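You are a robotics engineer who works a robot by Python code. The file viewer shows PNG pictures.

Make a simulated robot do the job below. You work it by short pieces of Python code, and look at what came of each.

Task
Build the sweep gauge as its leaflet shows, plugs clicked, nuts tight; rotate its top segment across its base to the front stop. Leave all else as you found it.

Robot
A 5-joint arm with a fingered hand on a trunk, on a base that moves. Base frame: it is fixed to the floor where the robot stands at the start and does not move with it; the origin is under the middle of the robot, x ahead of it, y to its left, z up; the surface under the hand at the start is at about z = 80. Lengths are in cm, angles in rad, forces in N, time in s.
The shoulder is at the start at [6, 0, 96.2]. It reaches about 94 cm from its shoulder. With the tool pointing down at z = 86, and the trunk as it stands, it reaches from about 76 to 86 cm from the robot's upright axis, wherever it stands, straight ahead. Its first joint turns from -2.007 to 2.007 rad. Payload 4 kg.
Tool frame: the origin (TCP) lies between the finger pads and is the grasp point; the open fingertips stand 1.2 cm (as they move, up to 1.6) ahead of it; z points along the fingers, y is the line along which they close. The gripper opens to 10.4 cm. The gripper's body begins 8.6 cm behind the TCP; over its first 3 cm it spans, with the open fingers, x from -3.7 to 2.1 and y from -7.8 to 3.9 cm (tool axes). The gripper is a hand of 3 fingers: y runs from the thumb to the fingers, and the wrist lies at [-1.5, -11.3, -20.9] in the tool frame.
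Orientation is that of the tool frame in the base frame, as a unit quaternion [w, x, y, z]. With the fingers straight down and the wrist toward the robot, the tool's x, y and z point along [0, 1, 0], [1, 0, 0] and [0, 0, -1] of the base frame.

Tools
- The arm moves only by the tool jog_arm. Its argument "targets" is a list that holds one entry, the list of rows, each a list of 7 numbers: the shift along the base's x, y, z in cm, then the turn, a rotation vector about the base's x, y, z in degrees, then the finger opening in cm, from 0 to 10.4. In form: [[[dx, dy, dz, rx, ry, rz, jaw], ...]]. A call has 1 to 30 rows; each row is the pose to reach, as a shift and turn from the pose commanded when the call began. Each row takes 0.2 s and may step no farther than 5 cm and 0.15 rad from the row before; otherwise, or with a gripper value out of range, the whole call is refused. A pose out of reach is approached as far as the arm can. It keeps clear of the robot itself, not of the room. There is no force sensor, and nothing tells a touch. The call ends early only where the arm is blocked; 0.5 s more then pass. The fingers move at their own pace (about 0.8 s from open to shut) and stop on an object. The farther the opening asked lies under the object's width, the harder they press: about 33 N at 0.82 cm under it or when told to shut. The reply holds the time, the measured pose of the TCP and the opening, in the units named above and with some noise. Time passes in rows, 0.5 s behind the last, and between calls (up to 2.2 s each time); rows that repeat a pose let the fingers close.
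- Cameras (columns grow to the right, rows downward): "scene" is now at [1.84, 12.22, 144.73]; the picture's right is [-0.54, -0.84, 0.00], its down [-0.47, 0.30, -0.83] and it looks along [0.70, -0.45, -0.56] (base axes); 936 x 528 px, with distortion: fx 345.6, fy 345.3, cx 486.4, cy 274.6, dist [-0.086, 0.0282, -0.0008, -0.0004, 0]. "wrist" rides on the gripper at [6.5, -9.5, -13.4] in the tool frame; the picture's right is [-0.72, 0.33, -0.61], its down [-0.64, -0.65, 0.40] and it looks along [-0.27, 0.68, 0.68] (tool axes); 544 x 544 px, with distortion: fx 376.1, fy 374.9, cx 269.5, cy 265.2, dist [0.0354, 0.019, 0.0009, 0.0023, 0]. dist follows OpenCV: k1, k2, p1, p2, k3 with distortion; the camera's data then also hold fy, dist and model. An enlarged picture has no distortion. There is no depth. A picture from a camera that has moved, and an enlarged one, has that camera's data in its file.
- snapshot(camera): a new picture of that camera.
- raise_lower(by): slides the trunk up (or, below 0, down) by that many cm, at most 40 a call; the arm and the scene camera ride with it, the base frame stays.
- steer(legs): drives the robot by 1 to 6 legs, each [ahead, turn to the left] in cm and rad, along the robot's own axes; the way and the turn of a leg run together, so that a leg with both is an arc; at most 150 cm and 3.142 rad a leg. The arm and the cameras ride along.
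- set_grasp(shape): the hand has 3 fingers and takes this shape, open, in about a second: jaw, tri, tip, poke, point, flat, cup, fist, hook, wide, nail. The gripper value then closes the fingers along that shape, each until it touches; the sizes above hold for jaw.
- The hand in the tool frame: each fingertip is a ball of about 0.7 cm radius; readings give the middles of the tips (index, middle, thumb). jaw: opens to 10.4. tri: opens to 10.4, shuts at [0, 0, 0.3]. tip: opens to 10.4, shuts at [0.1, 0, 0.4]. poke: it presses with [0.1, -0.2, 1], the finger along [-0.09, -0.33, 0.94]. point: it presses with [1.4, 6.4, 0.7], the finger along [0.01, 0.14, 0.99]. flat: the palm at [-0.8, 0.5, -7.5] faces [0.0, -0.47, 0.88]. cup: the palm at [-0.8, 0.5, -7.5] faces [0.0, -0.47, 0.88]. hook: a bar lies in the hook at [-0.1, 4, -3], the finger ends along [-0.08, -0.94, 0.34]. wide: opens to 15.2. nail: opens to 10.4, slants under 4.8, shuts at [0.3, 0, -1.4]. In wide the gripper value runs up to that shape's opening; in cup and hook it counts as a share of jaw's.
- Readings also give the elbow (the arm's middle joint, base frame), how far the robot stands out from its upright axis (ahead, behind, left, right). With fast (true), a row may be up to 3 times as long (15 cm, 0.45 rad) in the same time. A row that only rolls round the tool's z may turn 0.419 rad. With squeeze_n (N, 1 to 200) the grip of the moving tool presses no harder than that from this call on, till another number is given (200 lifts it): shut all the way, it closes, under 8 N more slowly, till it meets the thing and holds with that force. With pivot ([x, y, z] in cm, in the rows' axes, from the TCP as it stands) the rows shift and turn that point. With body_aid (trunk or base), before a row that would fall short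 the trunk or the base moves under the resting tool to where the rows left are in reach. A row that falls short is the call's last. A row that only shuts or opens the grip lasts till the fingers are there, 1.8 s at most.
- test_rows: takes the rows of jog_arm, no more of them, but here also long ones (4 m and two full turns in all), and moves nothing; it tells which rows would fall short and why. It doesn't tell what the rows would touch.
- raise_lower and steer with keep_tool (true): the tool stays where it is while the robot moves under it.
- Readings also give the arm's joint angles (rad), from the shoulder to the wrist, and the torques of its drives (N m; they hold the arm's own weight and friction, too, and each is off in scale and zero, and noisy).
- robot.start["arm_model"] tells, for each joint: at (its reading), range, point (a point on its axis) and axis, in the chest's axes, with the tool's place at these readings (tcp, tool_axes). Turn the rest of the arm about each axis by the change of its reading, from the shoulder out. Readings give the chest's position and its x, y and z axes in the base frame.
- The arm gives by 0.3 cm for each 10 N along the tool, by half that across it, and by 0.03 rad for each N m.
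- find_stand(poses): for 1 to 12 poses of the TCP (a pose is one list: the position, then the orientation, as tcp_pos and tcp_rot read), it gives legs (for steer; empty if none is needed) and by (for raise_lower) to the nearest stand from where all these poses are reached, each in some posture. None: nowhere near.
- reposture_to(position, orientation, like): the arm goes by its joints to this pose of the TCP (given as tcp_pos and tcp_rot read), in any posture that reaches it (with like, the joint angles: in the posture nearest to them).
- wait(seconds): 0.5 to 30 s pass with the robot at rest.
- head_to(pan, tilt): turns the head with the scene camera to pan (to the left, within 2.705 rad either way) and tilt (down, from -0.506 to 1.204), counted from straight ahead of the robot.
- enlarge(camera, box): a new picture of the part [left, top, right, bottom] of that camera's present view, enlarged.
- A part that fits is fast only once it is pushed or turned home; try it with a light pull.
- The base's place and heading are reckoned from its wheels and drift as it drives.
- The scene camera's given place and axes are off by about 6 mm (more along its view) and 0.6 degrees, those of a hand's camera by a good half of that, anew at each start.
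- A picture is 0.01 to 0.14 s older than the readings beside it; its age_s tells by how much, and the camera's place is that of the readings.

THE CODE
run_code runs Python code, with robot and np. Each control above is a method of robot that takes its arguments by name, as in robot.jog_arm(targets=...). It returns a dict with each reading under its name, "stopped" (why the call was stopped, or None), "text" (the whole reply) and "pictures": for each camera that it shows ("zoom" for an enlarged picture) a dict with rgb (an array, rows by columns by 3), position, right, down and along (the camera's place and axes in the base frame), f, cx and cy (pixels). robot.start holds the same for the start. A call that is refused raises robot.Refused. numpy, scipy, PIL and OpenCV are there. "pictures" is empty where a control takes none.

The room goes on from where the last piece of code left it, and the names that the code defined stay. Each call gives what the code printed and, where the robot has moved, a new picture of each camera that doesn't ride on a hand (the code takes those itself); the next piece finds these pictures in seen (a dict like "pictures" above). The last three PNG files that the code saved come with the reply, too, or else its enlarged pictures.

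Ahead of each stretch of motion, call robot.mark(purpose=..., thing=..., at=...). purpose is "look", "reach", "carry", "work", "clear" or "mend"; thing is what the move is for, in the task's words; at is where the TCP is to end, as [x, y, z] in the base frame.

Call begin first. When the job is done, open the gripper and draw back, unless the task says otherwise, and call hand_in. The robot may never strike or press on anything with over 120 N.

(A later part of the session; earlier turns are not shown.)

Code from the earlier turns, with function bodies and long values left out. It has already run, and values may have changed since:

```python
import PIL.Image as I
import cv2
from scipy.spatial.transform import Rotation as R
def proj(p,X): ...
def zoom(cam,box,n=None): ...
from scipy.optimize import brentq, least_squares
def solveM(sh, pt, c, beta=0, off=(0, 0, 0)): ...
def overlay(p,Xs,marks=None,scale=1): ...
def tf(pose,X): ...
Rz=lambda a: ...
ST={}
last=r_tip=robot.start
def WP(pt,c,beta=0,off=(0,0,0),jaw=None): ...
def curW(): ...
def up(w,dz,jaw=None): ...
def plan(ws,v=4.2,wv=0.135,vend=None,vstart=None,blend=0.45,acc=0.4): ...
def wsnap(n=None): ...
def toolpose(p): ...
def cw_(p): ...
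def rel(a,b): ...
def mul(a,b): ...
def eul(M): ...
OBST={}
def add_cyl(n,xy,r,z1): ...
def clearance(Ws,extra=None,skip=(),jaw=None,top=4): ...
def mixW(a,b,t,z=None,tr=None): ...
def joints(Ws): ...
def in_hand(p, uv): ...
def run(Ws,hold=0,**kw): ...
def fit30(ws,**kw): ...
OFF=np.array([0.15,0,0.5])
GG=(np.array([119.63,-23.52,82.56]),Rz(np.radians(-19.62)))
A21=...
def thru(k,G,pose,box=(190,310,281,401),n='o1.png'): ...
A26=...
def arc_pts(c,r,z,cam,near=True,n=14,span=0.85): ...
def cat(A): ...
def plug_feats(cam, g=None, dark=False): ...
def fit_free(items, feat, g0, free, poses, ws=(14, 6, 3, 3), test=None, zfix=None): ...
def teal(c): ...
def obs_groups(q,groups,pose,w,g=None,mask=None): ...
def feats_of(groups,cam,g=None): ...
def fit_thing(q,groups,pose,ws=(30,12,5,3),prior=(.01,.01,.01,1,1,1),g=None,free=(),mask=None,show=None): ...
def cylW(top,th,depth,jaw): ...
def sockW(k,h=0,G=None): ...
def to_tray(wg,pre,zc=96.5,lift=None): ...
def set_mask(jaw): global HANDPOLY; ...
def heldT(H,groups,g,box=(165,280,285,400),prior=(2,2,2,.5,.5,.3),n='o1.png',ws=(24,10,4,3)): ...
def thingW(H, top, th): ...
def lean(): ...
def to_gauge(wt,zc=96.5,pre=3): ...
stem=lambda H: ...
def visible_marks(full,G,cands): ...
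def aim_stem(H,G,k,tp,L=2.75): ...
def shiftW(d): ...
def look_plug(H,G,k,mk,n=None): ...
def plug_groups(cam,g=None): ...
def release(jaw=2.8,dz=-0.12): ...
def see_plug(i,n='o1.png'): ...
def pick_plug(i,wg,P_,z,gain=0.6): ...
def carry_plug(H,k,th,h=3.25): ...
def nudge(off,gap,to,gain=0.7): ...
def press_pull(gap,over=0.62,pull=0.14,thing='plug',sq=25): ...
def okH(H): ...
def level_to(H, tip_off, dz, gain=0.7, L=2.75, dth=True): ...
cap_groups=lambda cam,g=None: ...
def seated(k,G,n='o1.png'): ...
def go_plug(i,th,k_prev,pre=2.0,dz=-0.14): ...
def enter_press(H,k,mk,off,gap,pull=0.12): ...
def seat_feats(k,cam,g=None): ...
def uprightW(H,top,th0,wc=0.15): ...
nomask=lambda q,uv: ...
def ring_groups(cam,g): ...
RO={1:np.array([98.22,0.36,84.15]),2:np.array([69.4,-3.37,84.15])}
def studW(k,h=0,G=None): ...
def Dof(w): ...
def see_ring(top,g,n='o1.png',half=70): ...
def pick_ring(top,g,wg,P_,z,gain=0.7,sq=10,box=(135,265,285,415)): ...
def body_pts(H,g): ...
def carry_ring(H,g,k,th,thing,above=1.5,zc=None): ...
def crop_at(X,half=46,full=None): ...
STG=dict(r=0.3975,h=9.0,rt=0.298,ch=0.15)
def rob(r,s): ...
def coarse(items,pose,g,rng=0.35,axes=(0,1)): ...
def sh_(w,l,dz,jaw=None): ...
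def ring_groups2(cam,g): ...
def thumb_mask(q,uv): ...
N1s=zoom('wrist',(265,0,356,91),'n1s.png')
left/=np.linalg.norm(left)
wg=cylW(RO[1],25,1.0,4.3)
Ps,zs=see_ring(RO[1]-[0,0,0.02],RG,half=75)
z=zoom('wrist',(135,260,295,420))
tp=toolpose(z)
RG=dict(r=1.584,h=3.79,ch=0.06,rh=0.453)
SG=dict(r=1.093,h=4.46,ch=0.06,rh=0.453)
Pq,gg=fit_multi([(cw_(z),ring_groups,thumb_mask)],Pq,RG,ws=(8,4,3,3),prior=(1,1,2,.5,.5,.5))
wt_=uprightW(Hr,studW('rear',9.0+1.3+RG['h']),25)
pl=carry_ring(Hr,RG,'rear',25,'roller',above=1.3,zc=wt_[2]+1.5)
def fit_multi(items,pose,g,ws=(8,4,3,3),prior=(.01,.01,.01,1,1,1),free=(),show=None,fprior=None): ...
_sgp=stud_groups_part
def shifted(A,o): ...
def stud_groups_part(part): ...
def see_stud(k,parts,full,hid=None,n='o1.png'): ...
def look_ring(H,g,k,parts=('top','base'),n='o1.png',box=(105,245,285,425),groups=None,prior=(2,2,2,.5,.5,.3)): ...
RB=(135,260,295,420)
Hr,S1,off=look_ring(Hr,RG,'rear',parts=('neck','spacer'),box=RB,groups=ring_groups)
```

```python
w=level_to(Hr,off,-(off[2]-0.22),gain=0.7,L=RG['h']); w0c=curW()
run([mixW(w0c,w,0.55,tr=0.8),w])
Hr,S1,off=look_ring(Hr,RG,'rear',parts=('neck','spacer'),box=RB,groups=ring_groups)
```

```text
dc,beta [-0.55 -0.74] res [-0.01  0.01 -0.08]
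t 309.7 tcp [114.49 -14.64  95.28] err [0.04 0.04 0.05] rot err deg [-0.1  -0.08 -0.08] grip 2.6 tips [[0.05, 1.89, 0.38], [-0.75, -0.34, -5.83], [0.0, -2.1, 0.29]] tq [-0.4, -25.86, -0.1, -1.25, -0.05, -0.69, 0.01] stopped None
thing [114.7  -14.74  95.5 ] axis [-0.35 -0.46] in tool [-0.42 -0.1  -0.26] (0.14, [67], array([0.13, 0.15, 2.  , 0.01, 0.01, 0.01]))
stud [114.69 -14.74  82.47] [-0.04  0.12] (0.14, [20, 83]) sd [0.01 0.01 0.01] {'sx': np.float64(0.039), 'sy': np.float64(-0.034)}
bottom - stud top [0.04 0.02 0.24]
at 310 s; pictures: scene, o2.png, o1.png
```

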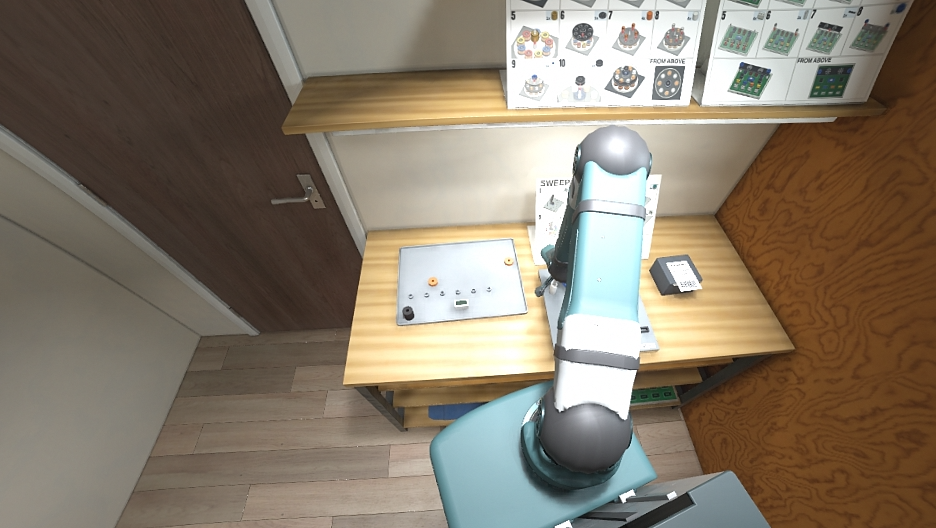

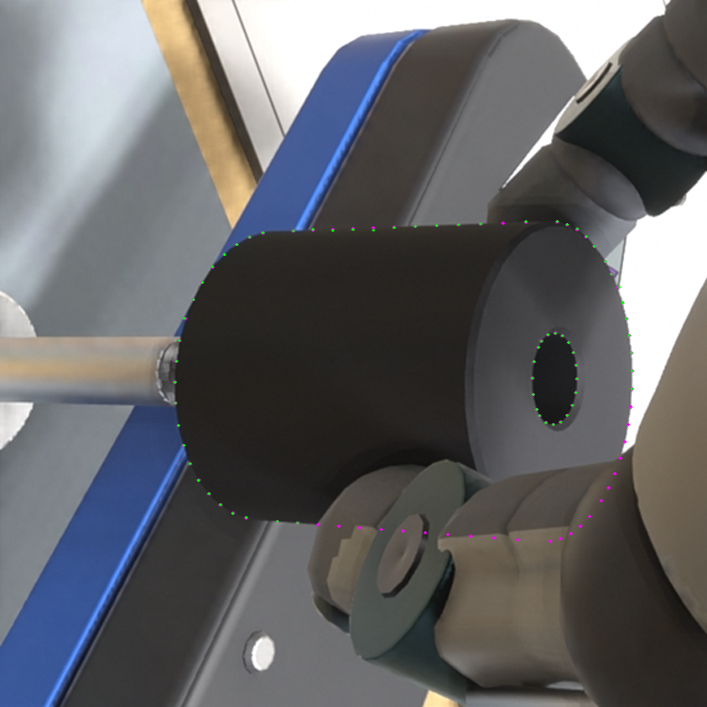

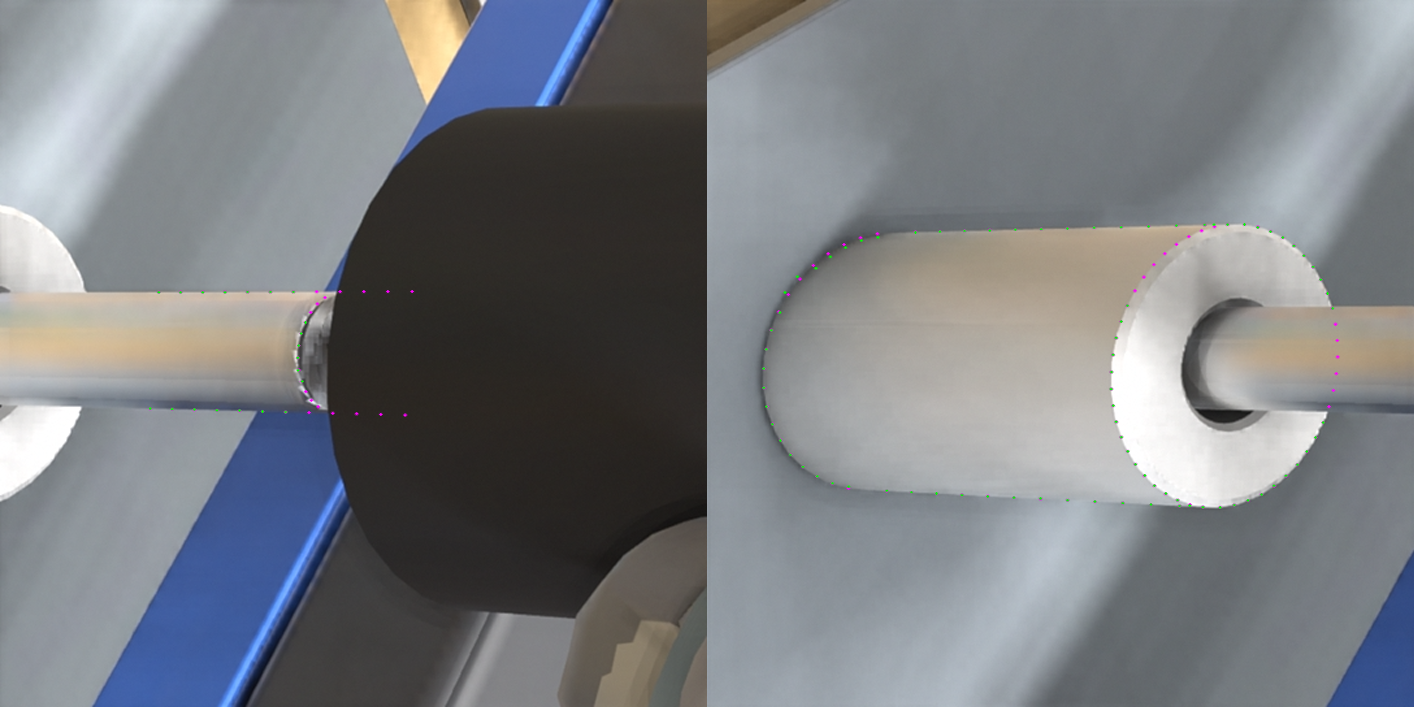

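```python
def enter_slide(H,g,k,off,seat_h,thing,parts,box,groups,stop=0.08):
    robot.mark(purpose='carry',thing=thing,at=[float(x) for x in ST['p']-[0,0,9+off[2]-seat_h]])
    nudge(off,off[2],-0.35,0.9)
    H2,S,off=look_ring(H,g,k,parts=parts,box=box,groups=groups)
    if off[2]<-0.24 and abs((ST['M']@(H2[0]-H[0]))[2])<0.08:
        w=curW(); drop=9.0+off[2]-seat_h
        run(plan([up(w,-(drop-stop))],v=1.3,vend=0.3,vstart=0.3)); return H2,True,off
    print('NOT ENTERED'); return H2,False,off
Hr,okk,off=enter_slide(Hr,RG,'rear',off,SG['h'],'roller',('neck','spacer'),RB,ring_groups)
z=zoom('wrist',(105,245,305,445),'o3.png')
```

```text
t 310.5 tcp [114.49 -14.79  94.61] err [ 0.07 -0.09 -0.03] rot err deg [-0.1  -0.08 -0.1 ] grip 2.6 tips [[0.05, 1.89, 0.38], [-0.76, -0.26, -5.77], [0.05, -2.34, 0.31]] tq [-0.42, -24.87, 0.04, -1.52, -0.09, -0.77, -0.01] stopped None
thing [114.73 -14.77  95.04] axis [-0.32 -0.63] in tool [-0.42 -0.1  -0.26] (0.14, [66], array([0.13, 0.15, 2.  , 0.01, 0.01, 0.01]))
stud [114.71 -14.77  82.55] [0.   0.04] (0.13, [10, 81]) sd [0.02 0.02 0.01] {'sx': np.float64(0.04), 'sy': np.float64(-0.031)}
bottom - stud top [ 0.03  0.04 -0.3 ]
t 312.1 tcp [114.7  -14.54  90.44] err [ 0.28  0.16 -0.04] rot err deg [-0.1 -0.2 -0.1] grip 2.6 tips [[0.05, 1.89, 0.38], [-0.76, -0.26, -5.77], [0.05, -2.34, 0.31]] tq [-0.04, -26.83, -0.08, -1.28, 0.01, -0.89, -0.01] stopped None
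at 312 s; pictures: scene, o2.png, o1.png, o3.png
```

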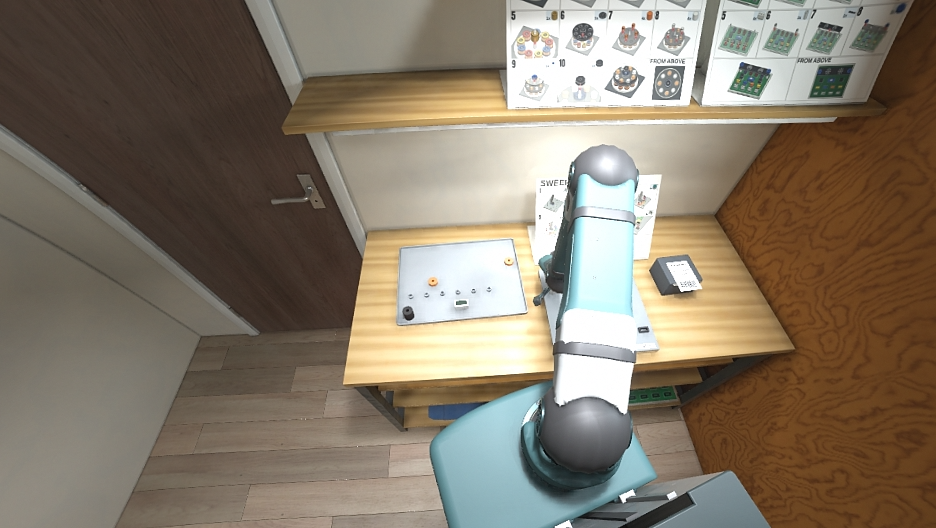

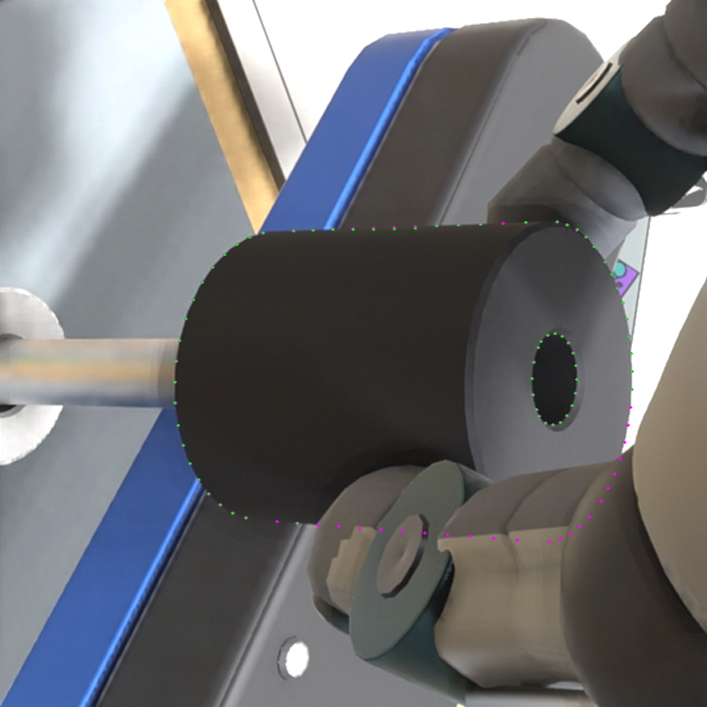

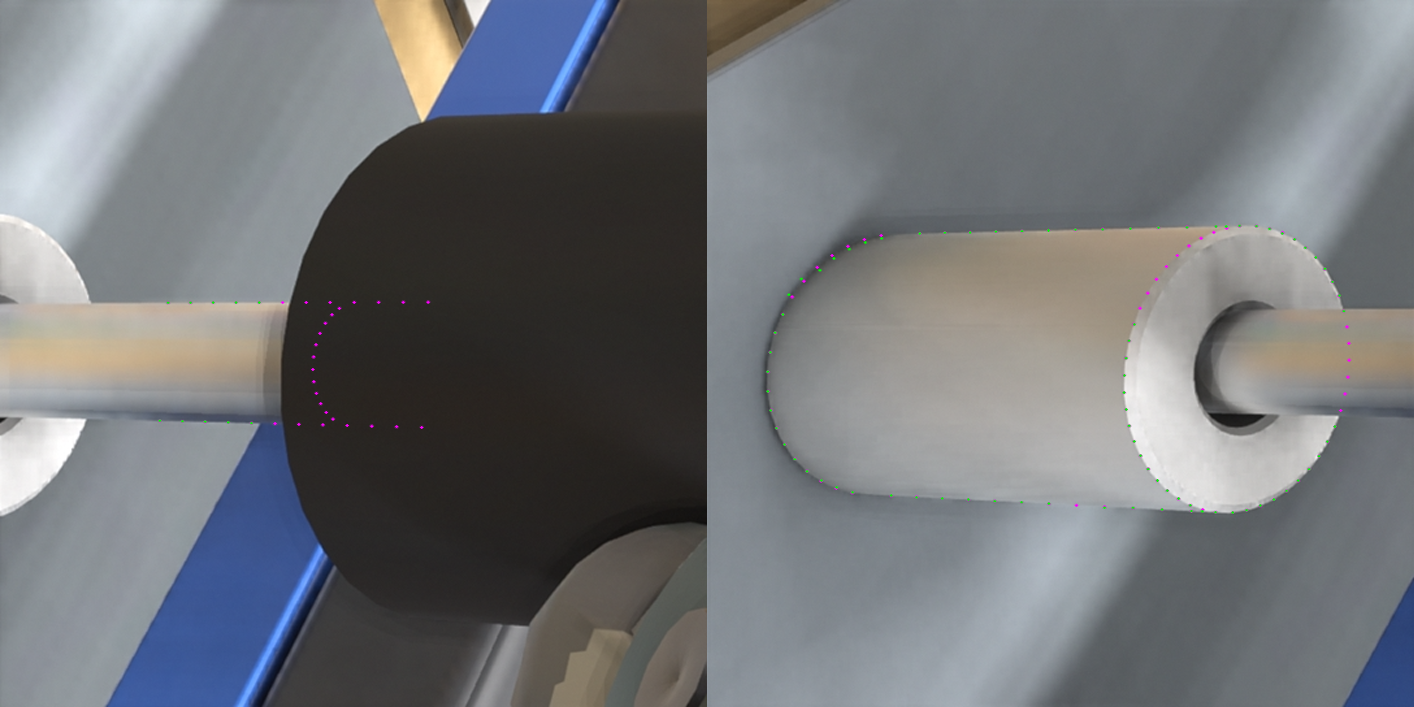

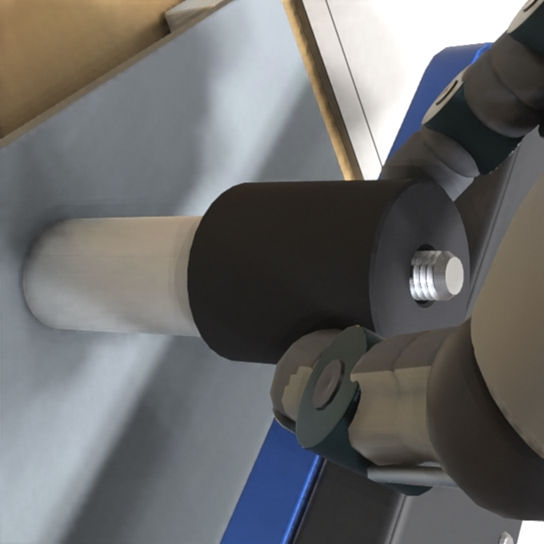

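```python
def leave_to(wg,jaw_open,thing,next_thing,pre=2.3,skip=(),dz=-0.06,zc=95.5):
    global left
    w=curW(); left=ST['M'][:,0].copy(); left[2]=0; left/=np.linalg.norm(left); wt=up(wg,pre)
    a=sh_(w,0,dz,jaw_open); robot.mark(purpose='clear',thing=thing,at=[float(x) for x in sh_(w,2.5,4)[:3]])
    run([a]); b=sh_(w,2.2,4.5,jaw_open)
    pl,fast=fit30([b,mixW(b,wt,0.85,max(zc-3.5,wt[2]+5),1),wt],vend=0.6); clearance(pl,skip=skip); joints(pl); print(len(pl),fast)
    robot.mark(purpose='reach',thing=next_thing,at=[float(x) for x in wg[:3]]); return pl
add_cyl('roR',studW('rear'),1.6,90.85)
wg=cylW(RO[2]-[0,0,0.0],25,1.0,4.3)
pl=leave_to(wg,4.2,'roller','roller',skip=('roller2','roR'))
r=run(pl); set_mask(4.19); Ps,zs=see_ring(RO[2],RG,half=75)
```

```text
t 313.2 tcp [114.58 -14.72  90.34] err [ 0.16 -0.02 -0.08] rot err deg [-0.1 -0.2 -0.1] grip 4.13 tips [[-0.01, 2.79, 0.49], [-0.95, -0.35, -4.87], [0.04, -2.99, 0.32]] tq [-0.22, -25.91, -0.18, -1.15, -0.02, -0.64, 0.01] stopped None
clear: [('studR', (1.8, 0, 0)), ('top', (3.2, 0, 5)), ('rimL', (3.8, 14, 5)), ('rimF', (3.9, 14, 0))]
q min [-0.37  0.95  1.72 -0.73 -0.66] max [ 0.49  1.24  2.15 -0.58 -0.66] D 39.7..50.9
15 False
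t 316.7 tcp [69.42 -3.12 85.9 ] err [ 0.17  0.22 -0.07] rot err deg [-0.06 -0.01 -0.33] grip 4.18 tips [[-0.01, 2.79, 0.49], [-0.97, -0.41, -4.66], [0.02, -2.9, 0.24]] tq [-0.76, -28.36, 0.09, -1.36, -0.03, -0.73, 0.07] stopped None
ring [69.4  -3.45 84.08] vs [ 0.   -0.08 -0.07] tool err [ 0.06  0.1  -0.05] rel [-0.06 -0.18 -0.02] (np.float64(0.1431965879954928), 84)
at 317 s; pictures: scene, w.png, o1.png
```

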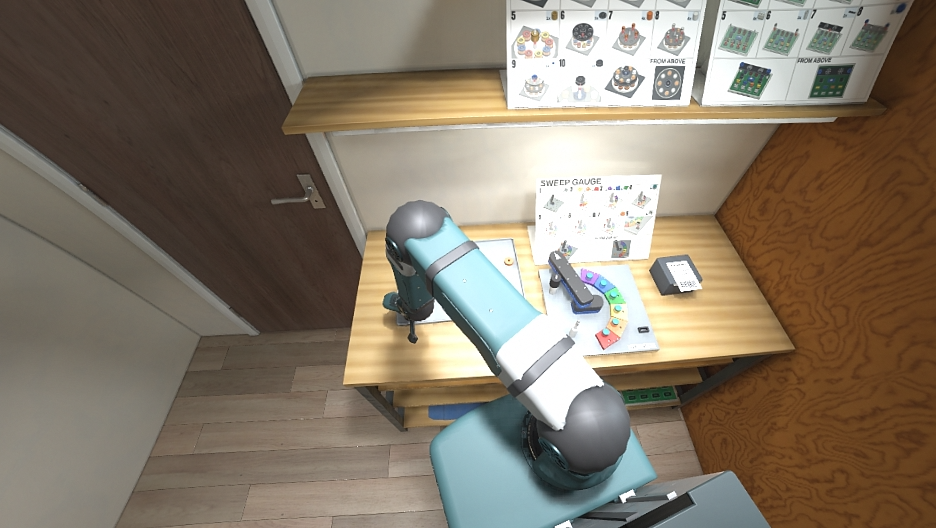

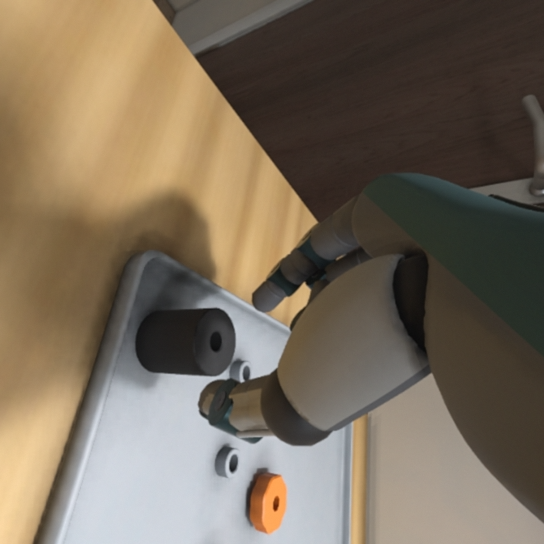

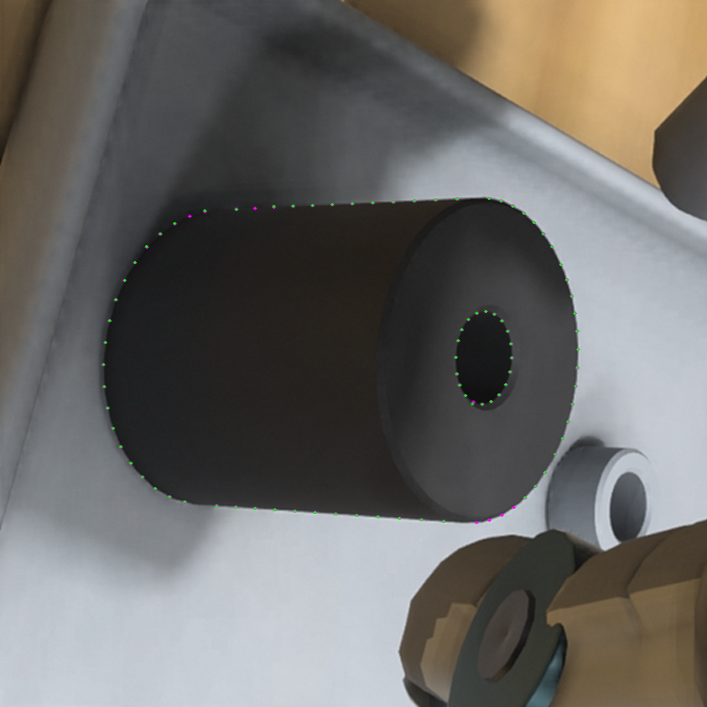

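```python
N2b=zoom('wrist',(222,453,313,544),'n2b.png')
Hr=pick_ring(RO[2],RG,wg,Ps,zs,gain=0.7,sq=10,box=RB)
ax=np.degrees((ST['M']@Hr[1])[:2,2])
if np.abs(ax).max()<3 and last['grip_width']>2.3:
    OBST.pop('roller2',None)
    wt_=uprightW(Hr,studW('front',9.0+1.1+RG['h']),25)
    pl=carry_ring(Hr,RG,'front',25,'roller',above=1.1,zc=wt_[2]+1.2)
    if min(Dof(w) for w in pl)>27.0:
        r=run(pl); full=wsnap(); Hr,S1,off=look_ring(Hr,RG,'front',parts=('neck','spacer'),box=RB,groups=ring_groups)
```

```text
t 319.1 tcp [69.32 -3.47 83.79] err [ 0.11 -0.01  0.12] rot err deg [-0.08  0.25 -0.31] grip 2.48 tips [[-0.03, 1.83, 0.32], [-0.88, -0.43, -5.29], [-0.03, -2.21, 0.33]] tq [-0.37, -28.02, -0.3, -1.68, -0.01, -0.72, 0.01] stopped None
thing [69.45 -3.46 84.08] axis [-0.22 -0.23] in tool [-0.38 -0.19 -0.36] e 0.15 n 67 sd [0.18 0.11] [0.   0.02 0.01]
dc,beta [-0.51 -0.08] res [-0.01  0.01 -0.08]
dc,beta [-0.51 -0.08] res [-0.01  0.01 -0.08]
clear: [('studF', (1.6, 14, 20)), ('spF', (5.7, 14, 20)), ('top', (6.4, 14, 19)), ('rimF', (7.9, 0, 21))]
q min [-0.38  0.82  1.72 -0.96 -0.66] max [ 0.69  1.24  2.52 -0.56 -0.65] D 28.3..51.0
17 False
t 322.9 tcp [112.5  -30.38  95.92] err [-0.04  0.07 -0.09] rot err deg [ 0.05 -0.12 -0.14] grip 2.49 tips [[-0.03, 1.83, 0.32], [-0.92, -0.19, -6.02], [-0.03, -2.21, 0.33]] tq [0.11, -20.98, -0.07, 0.88, -0.06, -0.76, -0.05] stopped None
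thing [112.69 -30.7   96.37] axis [-0.48 -0.15] in tool [-0.41 -0.18 -0.34] (0.1, [68], array([0.11, 0.16, 2.  , 0.01, 0.01, 0.01]))
stud [112.66 -30.65  82.5 ] [-0.05  0.04] (0.29, [34, 85]) sd [0.01 0.01 0.02] {'sx': np.float64(0.039), 'sy': np.float64(0.038)}
bottom - stud top [ 0.07 -0.04  1.08]
at 323 s; pictures: scene, n2b.png, o2.png, o1.png
```

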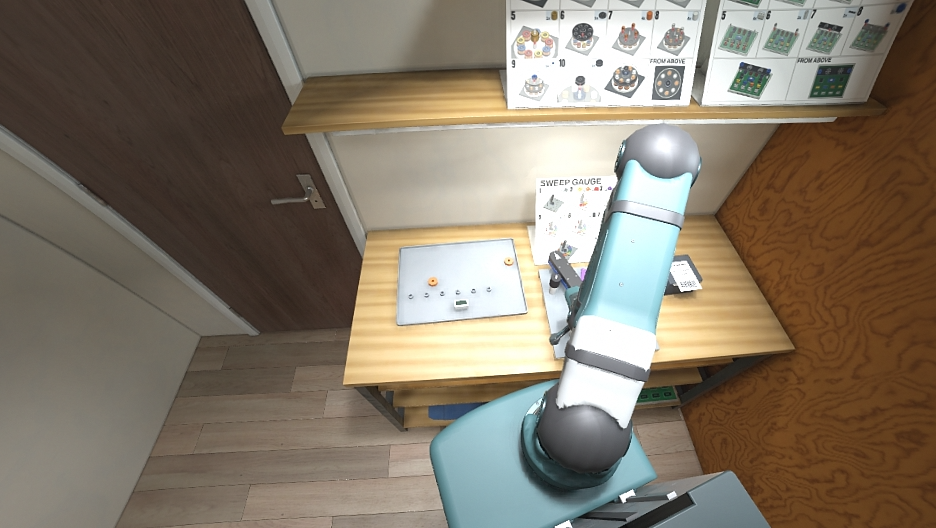

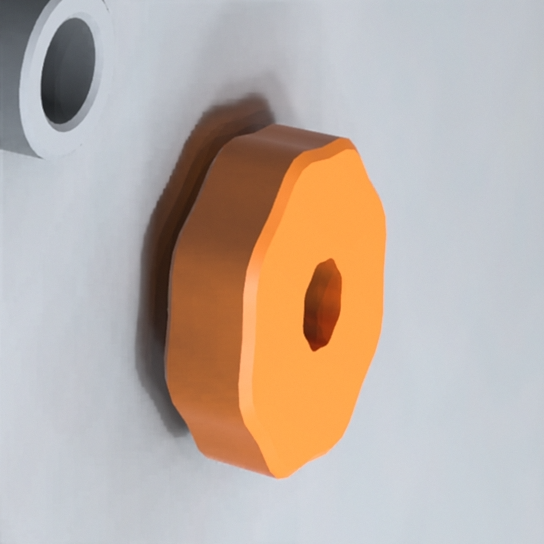

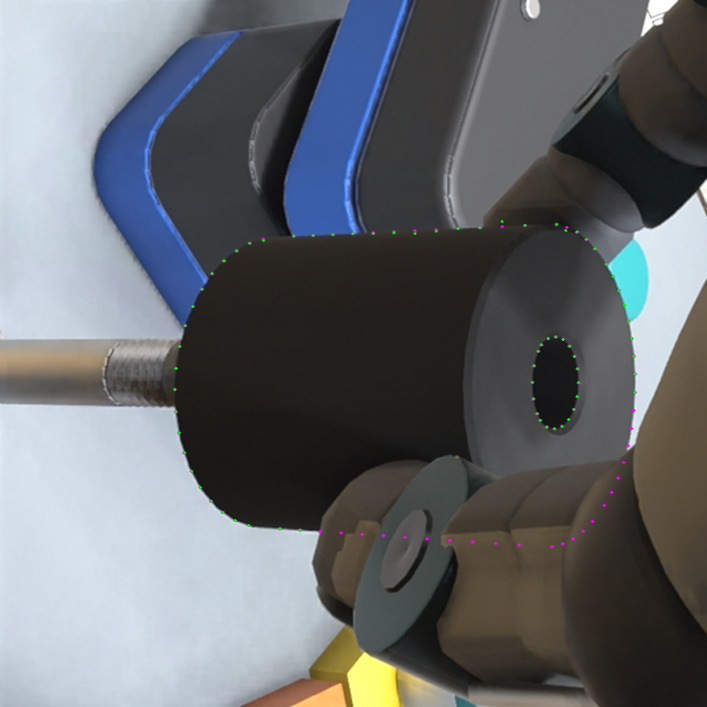

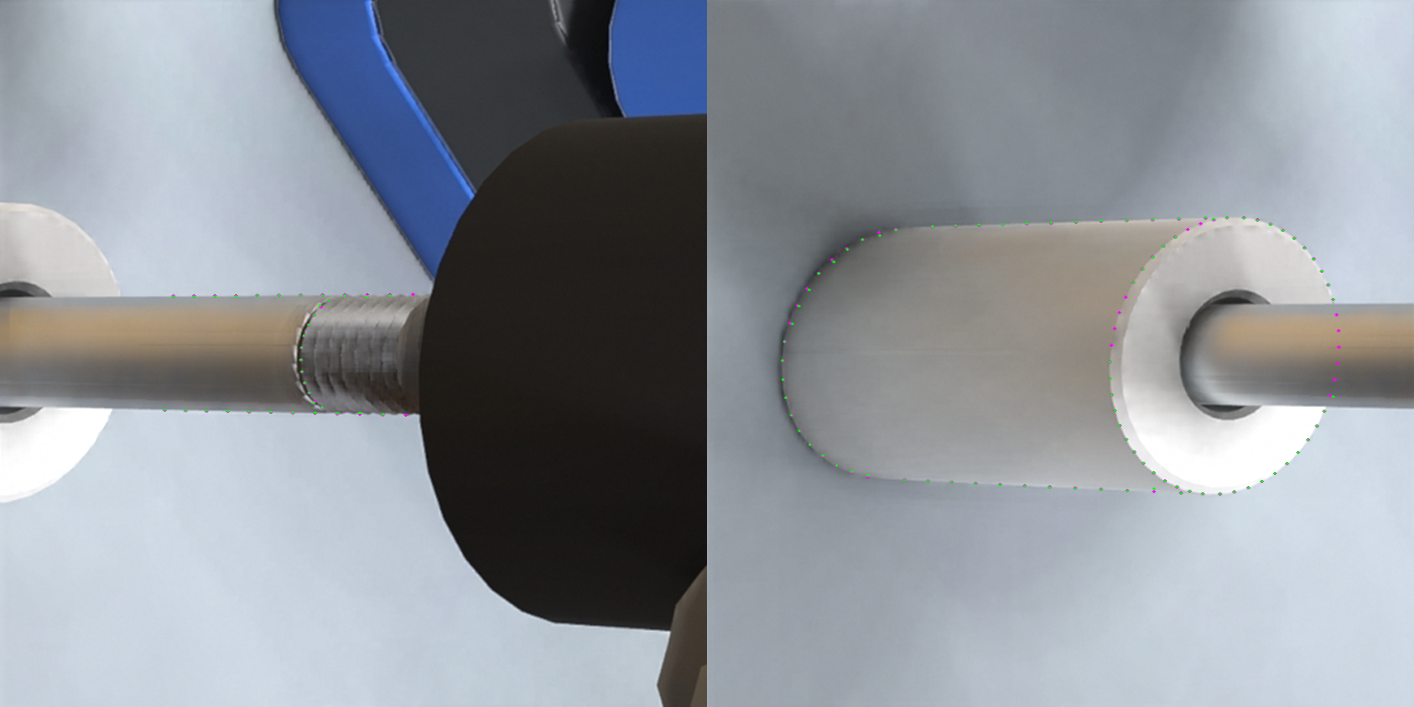

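```python
nudge(off,off[2],0.22,1.0)
Hr,S1,off=look_ring(Hr,RG,'front',parts=('neck','spacer'),box=RB,groups=ring_groups)
if np.linalg.norm(off[:2])<0.08:
    Hr,okk,off=enter_slide(Hr,RG,'front',off,SG['h'],'roller',('neck','spacer'),RB,ring_groups)
    z=zoom('wrist',(105,245,305,445),'o3.png')
```

```text
t 323.8 tcp [112.55 -30.4   95.2 ] err [0.08 0.01 0.05] rot err deg [ 0.02 -0.23 -0.15] grip 2.49 tips [[-0.03, 1.83, 0.32], [-0.92, -0.19, -6.02], [-0.03, -2.21, 0.33]] tq [-0.03, -20.27, -0.02, 0.4, -0.04, -0.62, -0.05] stopped None
thing [112.69 -30.5   95.54] axis [-0.5  -0.28] in tool [-0.41 -0.18 -0.34] (0.12, [66], array([0.11, 0.16, 2.  , 0.01, 0.01, 0.01]))
stud [112.73 -30.47  82.47] [ 0. -0.] (0.28, [20, 83]) sd [0.01 0.01 0.02] {'sx': np.float64(0.012), 'sy': np.float64(0.015)}
bottom - stud top [-0.   -0.01  0.29]
t 324.5 tcp [112.6  -30.42  94.48] err [ 0.13 -0.02 -0.04] rot err deg [ 0.02 -0.23 -0.15] grip 2.39 tips [[-0.03, 1.83, 0.32], [-0.92, -0.19, -6.02], [-0.03, -2.25, 0.23]] tq [-0.18, -20.41, -0.19, 0.5, -0.04, -0.79, 0.0] stopped None
thing [112.7  -30.72  94.88] axis [-0.71  0.08] in tool [-0.44 -0.16 -0.34] (0.13, [65], array([0.12, 0.17, 2.  , 0.02, 0.01, 0.01]))
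stud [112.71 -30.69  82.47] [0. 0.] (0.28, [8, 75]) sd [0.03 0.01 0.02] {'sx': np.float64(-0.008), 'sy': np.float64(-0.004)}
bottom - stud top [ 0.04 -0.03 -0.38]
t 326.1 tcp [112.7  -30.41  90.59] err [ 0.23 -0.01  0.15] rot err deg [ 0.03 -0.1  -0.14] grip 2.42 tips [[0.01, 1.79, 0.42], [-0.92, -0.19, -6.02], [-0.03, -2.25, 0.23]] tq [-0.21, -23.26, 0.01, 0.27, -0.02, -0.98, -0.02] stopped None
at 326 s; pictures: scene, o2.png, o1.png, o3.png
```

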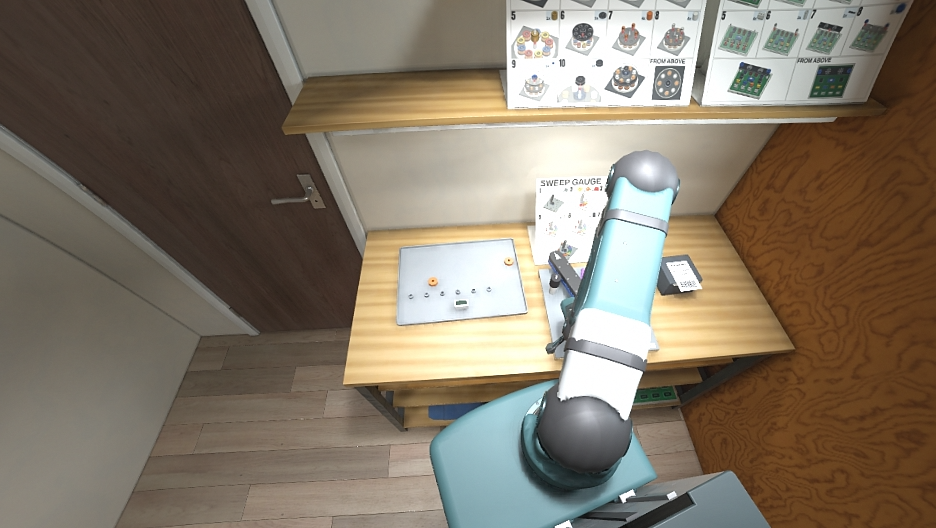

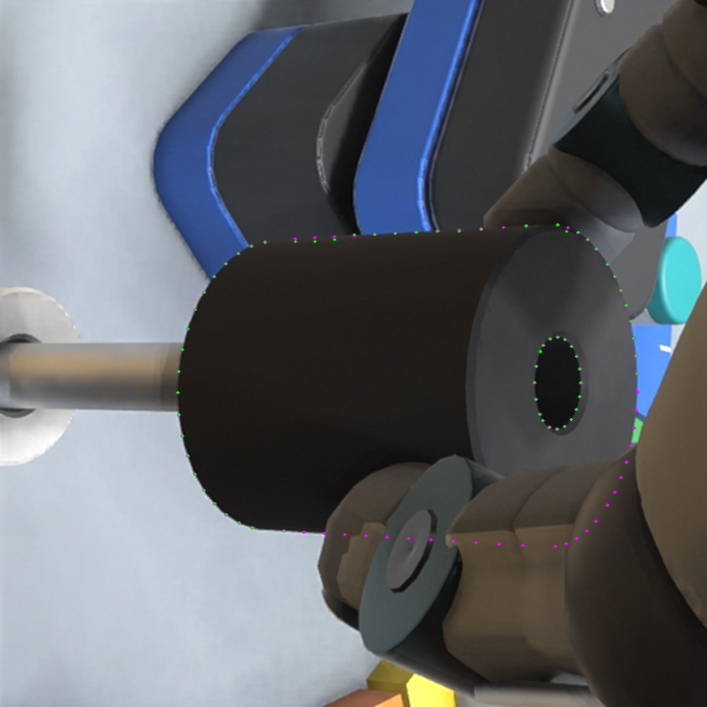

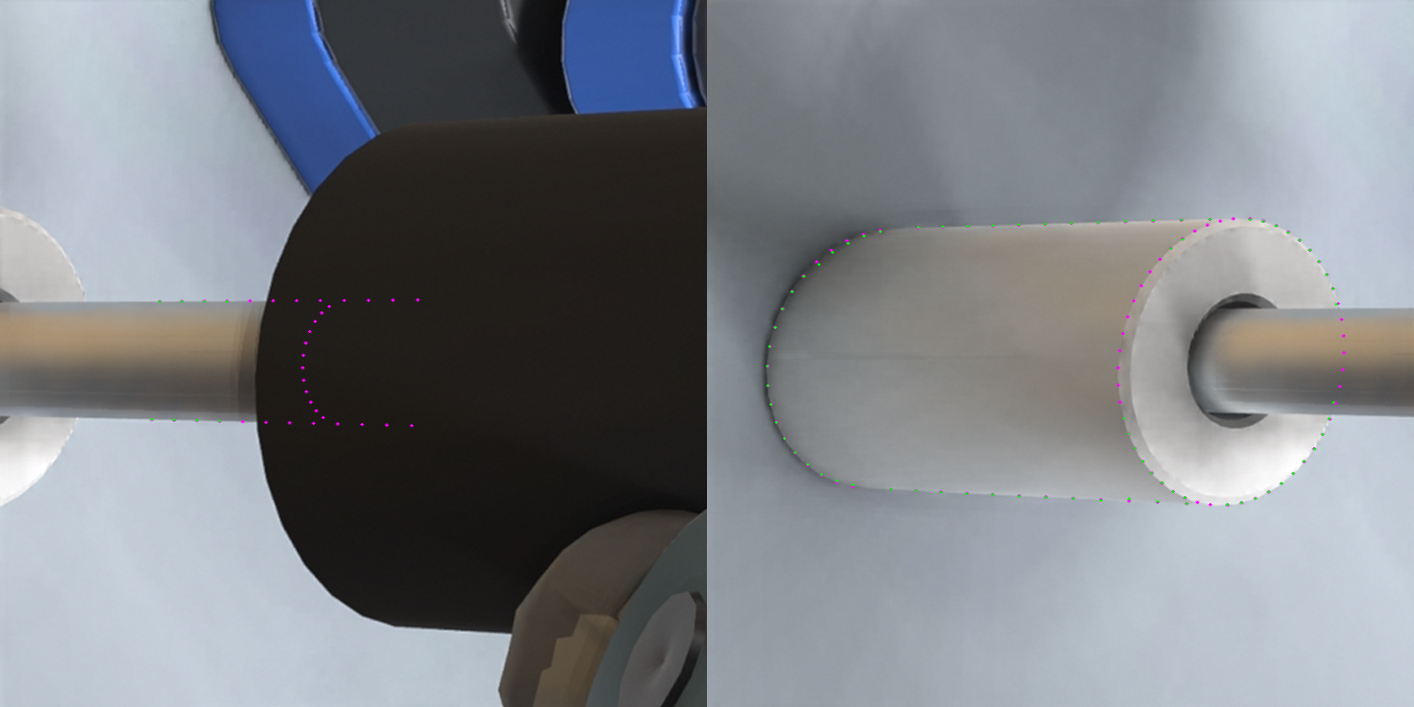

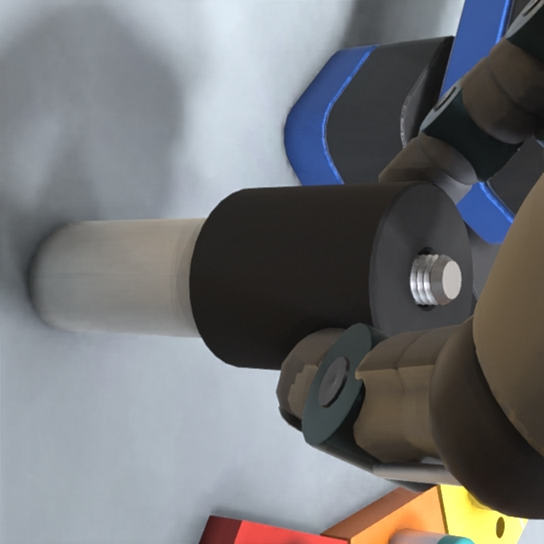

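```python
ims=[np.asarray(q['rgb']).astype('uint8') for q in (A26['nut1'],A21['nut2'],N1s,N2b)]
I.fromarray(np.vstack([np.hstack(ims[:2]),np.hstack(ims[2:])])).save('o1.png')
for q in (A26['nut1'],A21['nut2'],N1s,N2b): print(q['position'],q['f'])
```

```text
[ 92.99 -15.42  98.07] 2249.4
[80.61 -3.41 97.94] 2130.0
[ 98.46 -39.97  91.1 ] 2267.5
[ 68.39 -18.23  95.23] 2273.6
at 326 s; pictures: o1.png
```

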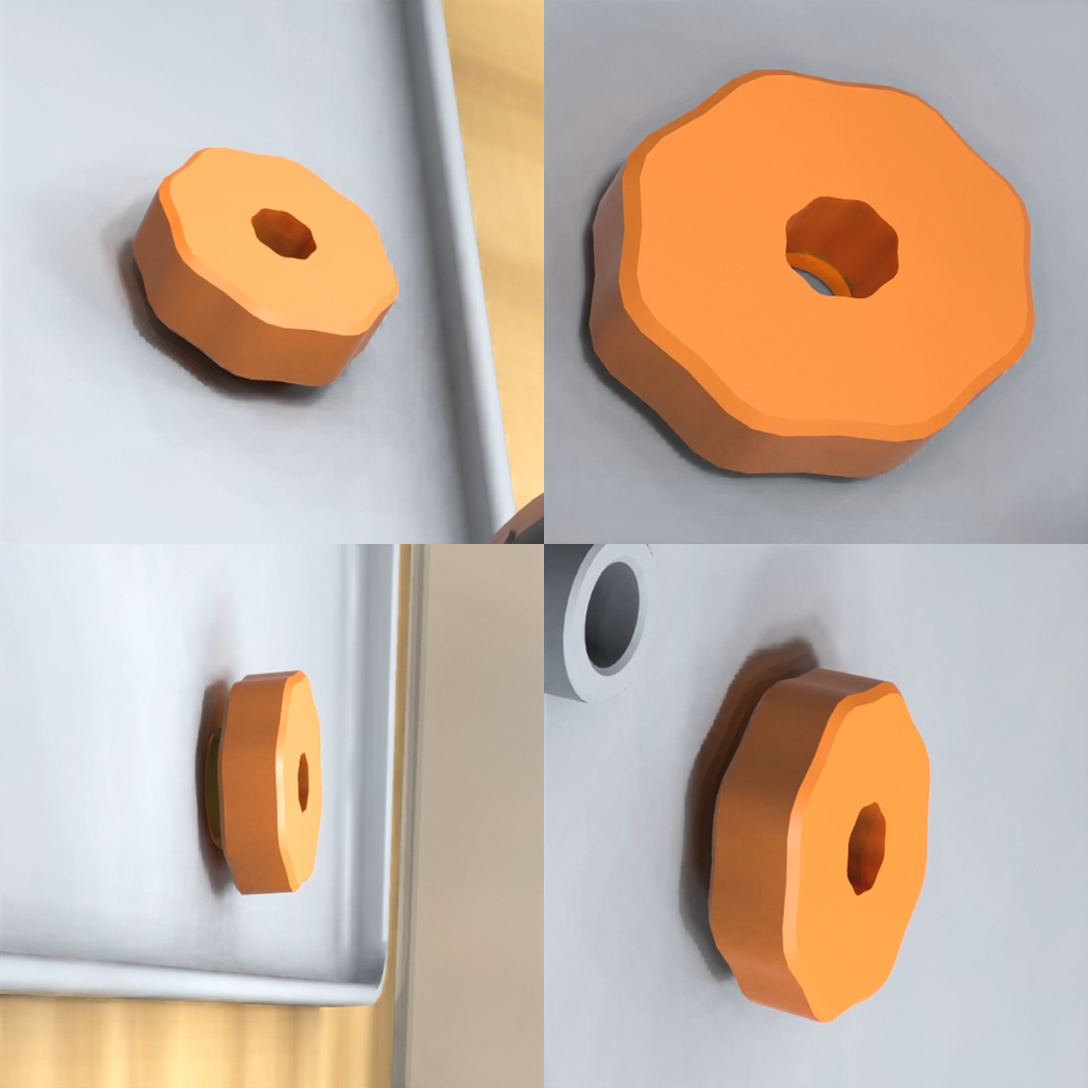

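```python
def orange(a): return a[0]>a[1]*1.25 and a[0]>a[2]*1.7 and a[0]>45
def lob(r,a,al):
    rr=r*(1+a*np.cos(8*al)); dr=-8*r*a*np.sin(8*al); e=np.c_[np.cos(al),np.sin(al),0*al]; t=np.c_[-np.sin(al),np.cos(al),0*al]
    T_=dr[:,None]*e+rr[:,None]*t; T_/=np.linalg.norm(T_,axis=1)[:,None]; return rr[:,None]*e,np.c_[T_[:,1],-T_[:,0],0*al],T_
def nut_groups(cam,g):
    Z=np.array([0,0,1.]); d=np.arctan2(cam[1],cam[0]); r,a,ch,hk=g['r'],g['a'],g['ch'],g['hk']; out=lambda a_,b:orange(a_) and not orange(b)
    al=d+np.linspace(np.pi/2+.1,1.5*np.pi-.1,40); A,N,T_=lob(r,a,al); B=lob(r-ch,a,al)[0]; vis=np.sum((cam-lob(1.6,0,al)[0])*(lob(1.6,0,al)[1]+Z),1)>0
    top=(np.where(vis[:,None],A-ch*Z,B),N,T_)
    al=d+np.linspace(-1.25,1.25,36); A,N,T_=lob(r,a,al); near=(A-ch*Z,N,T_); bot=(A-(hk-ch)*Z,N,T_)
    al=np.linspace(0,2*np.pi,32,endpoint=False); A,N,T_=lob(g['rh'],a,al); hole=(A,-N,T_)
    return [(top,out),(near,lambda a_,b:orange(a_) and orange(b) and a_[0]>b[0]+12),(bot,lambda a_,b:orange(a_) and (not orange(b) or a_[0]>b[0]+25)),(hole,lambda a_,b:orange(a_) and a_[0]>b[0]+25)]
NG=dict(r=1.64,a=0.028,ch=0.08,hk=1.1,rh=0.45,h=1.5)
def nut_yaw(q,top,g,mask):
    best=None
    for y in np.arange(0,45,9):
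        Pq,_=fit_multi([(q,nut_groups,mask)],(np.array(top,float),Rz(np.radians(y))),g,ws=(24,12,6,3),prior=(.01,.01,10,1,1,.01)); sc=fit_multi.info[1][0]/(0.3+fit_multi.info[0])
        if best is None or sc>best[0]: best=(sc,Pq)
    return best[1]
ims=[]; NF=[]
for q,top in ((A26['nut1'],(107.58,3.1,81.9)),(cw_(N1s),(107.58,3.1,81.9)),(A21['nut2'],(80.46,5.51,81.9)),(cw_(N2b),(80.46,5.51,81.9))):
    Pq=nut_yaw(q,top,NG,nomask)
    Pq,gg=fit_multi([(q,nut_groups,nomask)],Pq,NG,ws=(12,6,3,3),prior=(.01,.01,5,1,1,.01),free=('r','a','hk','ch','rh'),show='o1.png'); NF.append((Pq,gg))
    print(Pq[0],eul(Pq[1]),{k:round(float(v),3) for k,v in gg.items()},fit_multi.info[:2]); ims.append(np.asarray(I.open('o1.png')))
I.fromarray(np.vstack([np.hstack(ims[:2]),np.hstack(ims[2:])])).save('o1.png')
```

```text
[107.59   3.01  81.89] [-0.    0.   17.52] {'r': 1.583, 'a': 0.031, 'ch': 0.101, 'hk': 1.103, 'rh': 0.43, 'h': 1.5} (0.11, [143])
[107.61   2.45  81.9 ] [-0.   -0.   20.05] {'r': 1.559, 'a': 0.032, 'ch': 0.113, 'hk': 1.173, 'rh': 0.404, 'h': 1.5} (0.17, [88])
[80.45  5.54 81.9 ] [-0.   -0.    9.11] {'r': 1.599, 'a': -0.003, 'ch': 0.102, 'hk': 1.101, 'rh': 0.438, 'h': 1.5} (0.13, [64])
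[80.34  5.38 81.89] [ 0.    0.   12.92] {'r': 1.58, 'a': 0.031, 'ch': 0.102, 'hk': 1.128, 'rh': 0.429, 'h': 1.5} (0.15, [140])
at 326 s; pictures: o1.png
```

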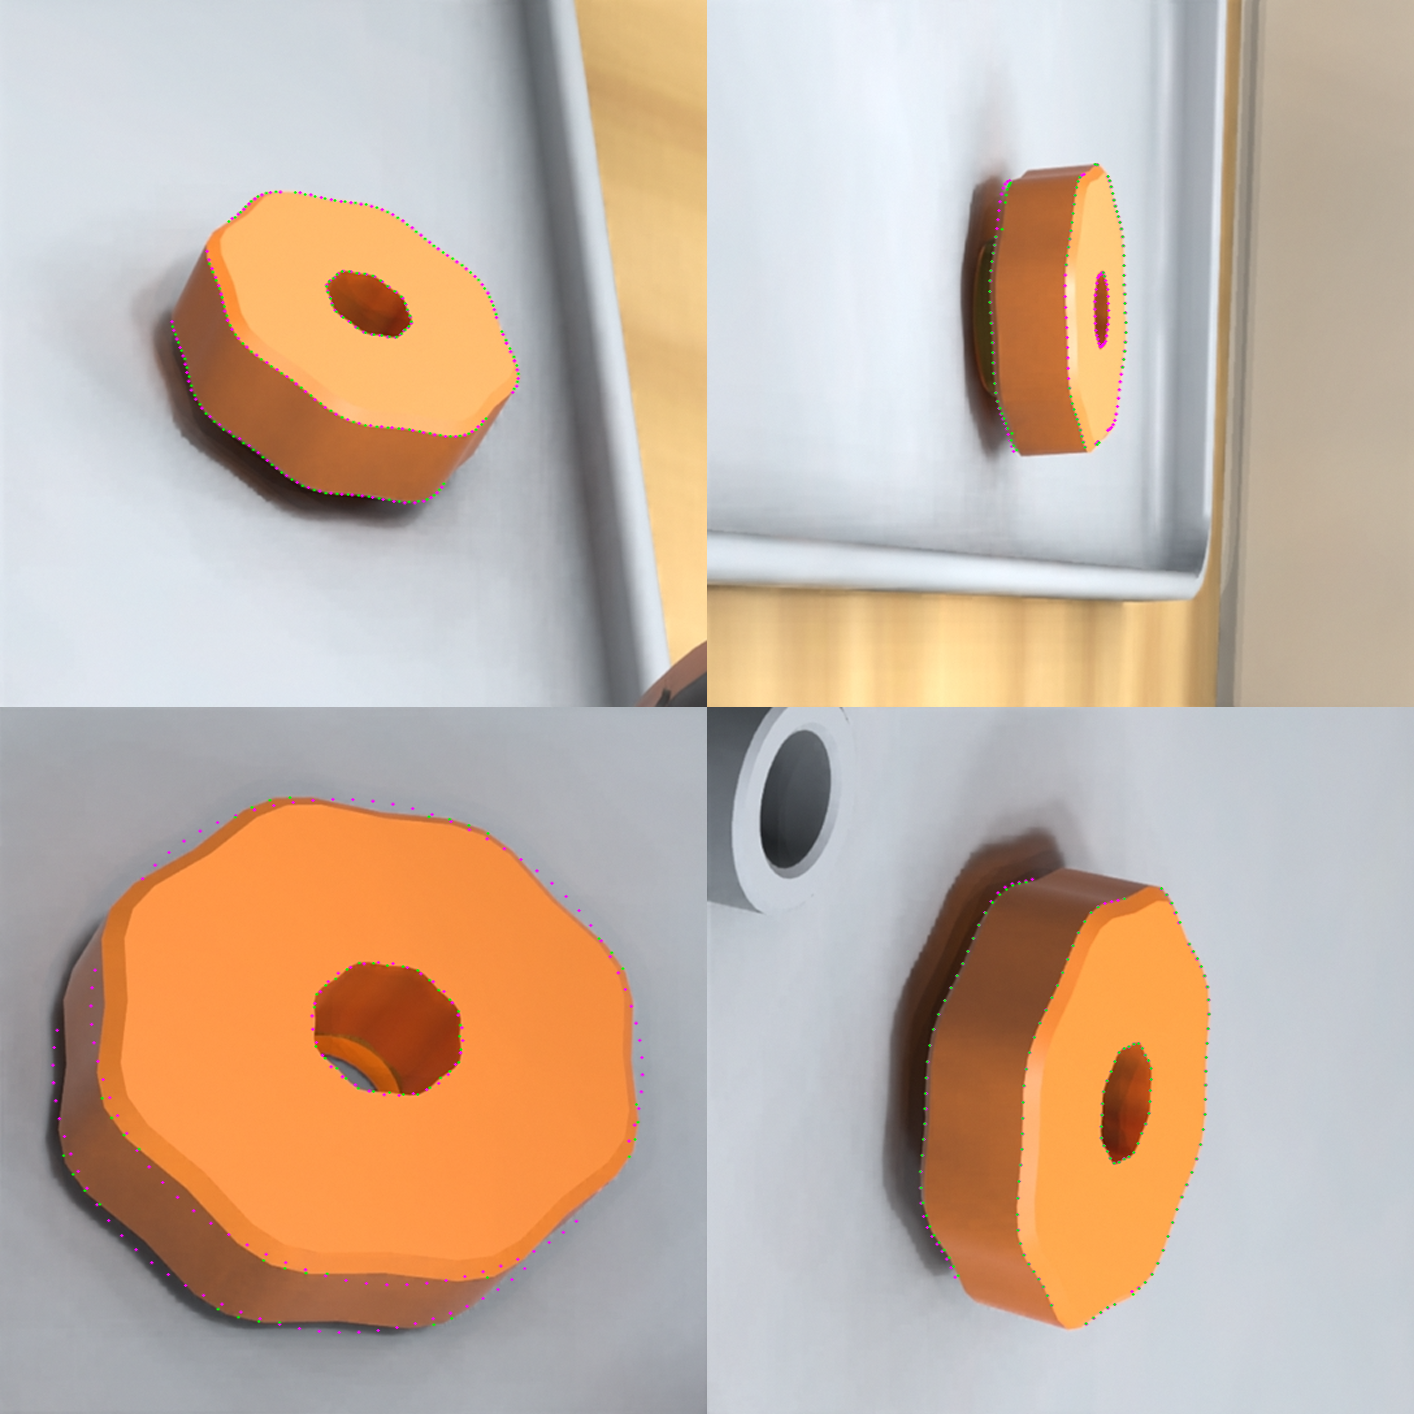

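```python
NG=dict(r=1.595,a=0.031,ch=0.102,hk=1.11,rh=0.433,h=1.41)
NUT={1:np.array([107.66,3.12,81.79]),2:np.array([80.45,5.6,81.79])}
add_cyl('roF',studW('front'),1.6,90.85)
def pinchW(top,c,depth,jaw):
    pt=np.array(top)-[0,0,depth]+0.13*np.array([np.cos(np.radians(c)),np.sin(np.radians(c)),0]); return WP(pt,c,off=OFF,jaw=jaw)
wg=pinchW(NUT[1],86,0.42,4.2); print(solveM(ST['sh'],NUT[1],86,0,OFF)[2]); clearance([wg],skip=('nut1',))
pl=leave_to(wg,4.2,'roller','nut',pre=2.0,skip=('nut1','roF'),zc=97)
r=run(pl)
def see_nut(top,yaw,n='o1.png',half=50,zs=0.12):
    full=wsnap('w.png'); z=crop_at(top-[0,0,0.5],half,full); tp=toolpose(z); e=tp[0]-ST['p']
    it=[(cw_(z),nut_groups,thumb_mask)]; Pq=coarse(it,(top+[0,0,e[2]],Rz(np.radians(yaw))),NG,rng=0.4)
    Pq,_=fit_multi(it,Pq,NG,ws=(14,7,3,3),prior=(.2,.2,6,.5,.5,zs),show=n)
    print('nut',Pq[0],eul(Pq[1]),'vs',Pq[0]-top,'tool err',e,'rel',Pq[0]-top-e,fit_multi.info); return Pq,z
set_mask(4.19); Pn,zn=see_nut(NUT[1],17.5)
```

```text
12.433496269716636
clear: [('rimR', (1.4, 0, 0)), ('leaf0', (5.0, 0, 0)), ('leaf1', (5.5, 0, 10)), ('rimB', (5.9, 0, 7))]
t 327.6 tcp [112.56 -30.34  90.35] err [ 0.09  0.06 -0.03] rot err deg [ 0.02 -0.23 -0.15] grip 4.13 tips [[-0.03, 2.77, 0.37], [-0.96, -0.5, -4.66], [0.06, -2.92, 0.23]] tq [-0.41, -21.75, -0.15, 1.0, -0.06, -0.66, -0.01] stopped None
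clear: [('studF', (1.7, 0, 0)), ('rimR', (2.4, 12, 0)), ('roR', (3.7, 3, 5)), ('spF', (4.2, 0, 0))]
q min [ 0.28  0.91  1.29 -1.04 -0.65] max [ 0.66  1.38  2.42 -0.21 -0.35] D 31.5..59.9
13 False
t 330.7 tcp [107.91   3.35  83.87] err [ 0.2   0.1  -0.02] rot err deg [-0.25 -0.11 -0.06] grip 4.13 tips [[-0.03, 2.77, 0.37], [-0.96, -0.5, -4.66], [0.06, -2.92, 0.23]] tq [-0.55, -32.31, -0.04, -2.77, -0.01, -0.71, 0.04] stopped None
nut [107.81   3.15  81.71] [-0.   -0.08 18.98] vs [ 0.15  0.03 -0.08] tool err [ 0.12  0.09 -0.03] rel [ 0.03 -0.05 -0.05] (0.21, [128], array([0.1 , 0.09, 0.19, 0.01, 0.01, 0.01]))
at 331 s; pictures: scene, w.png, o1.png
```

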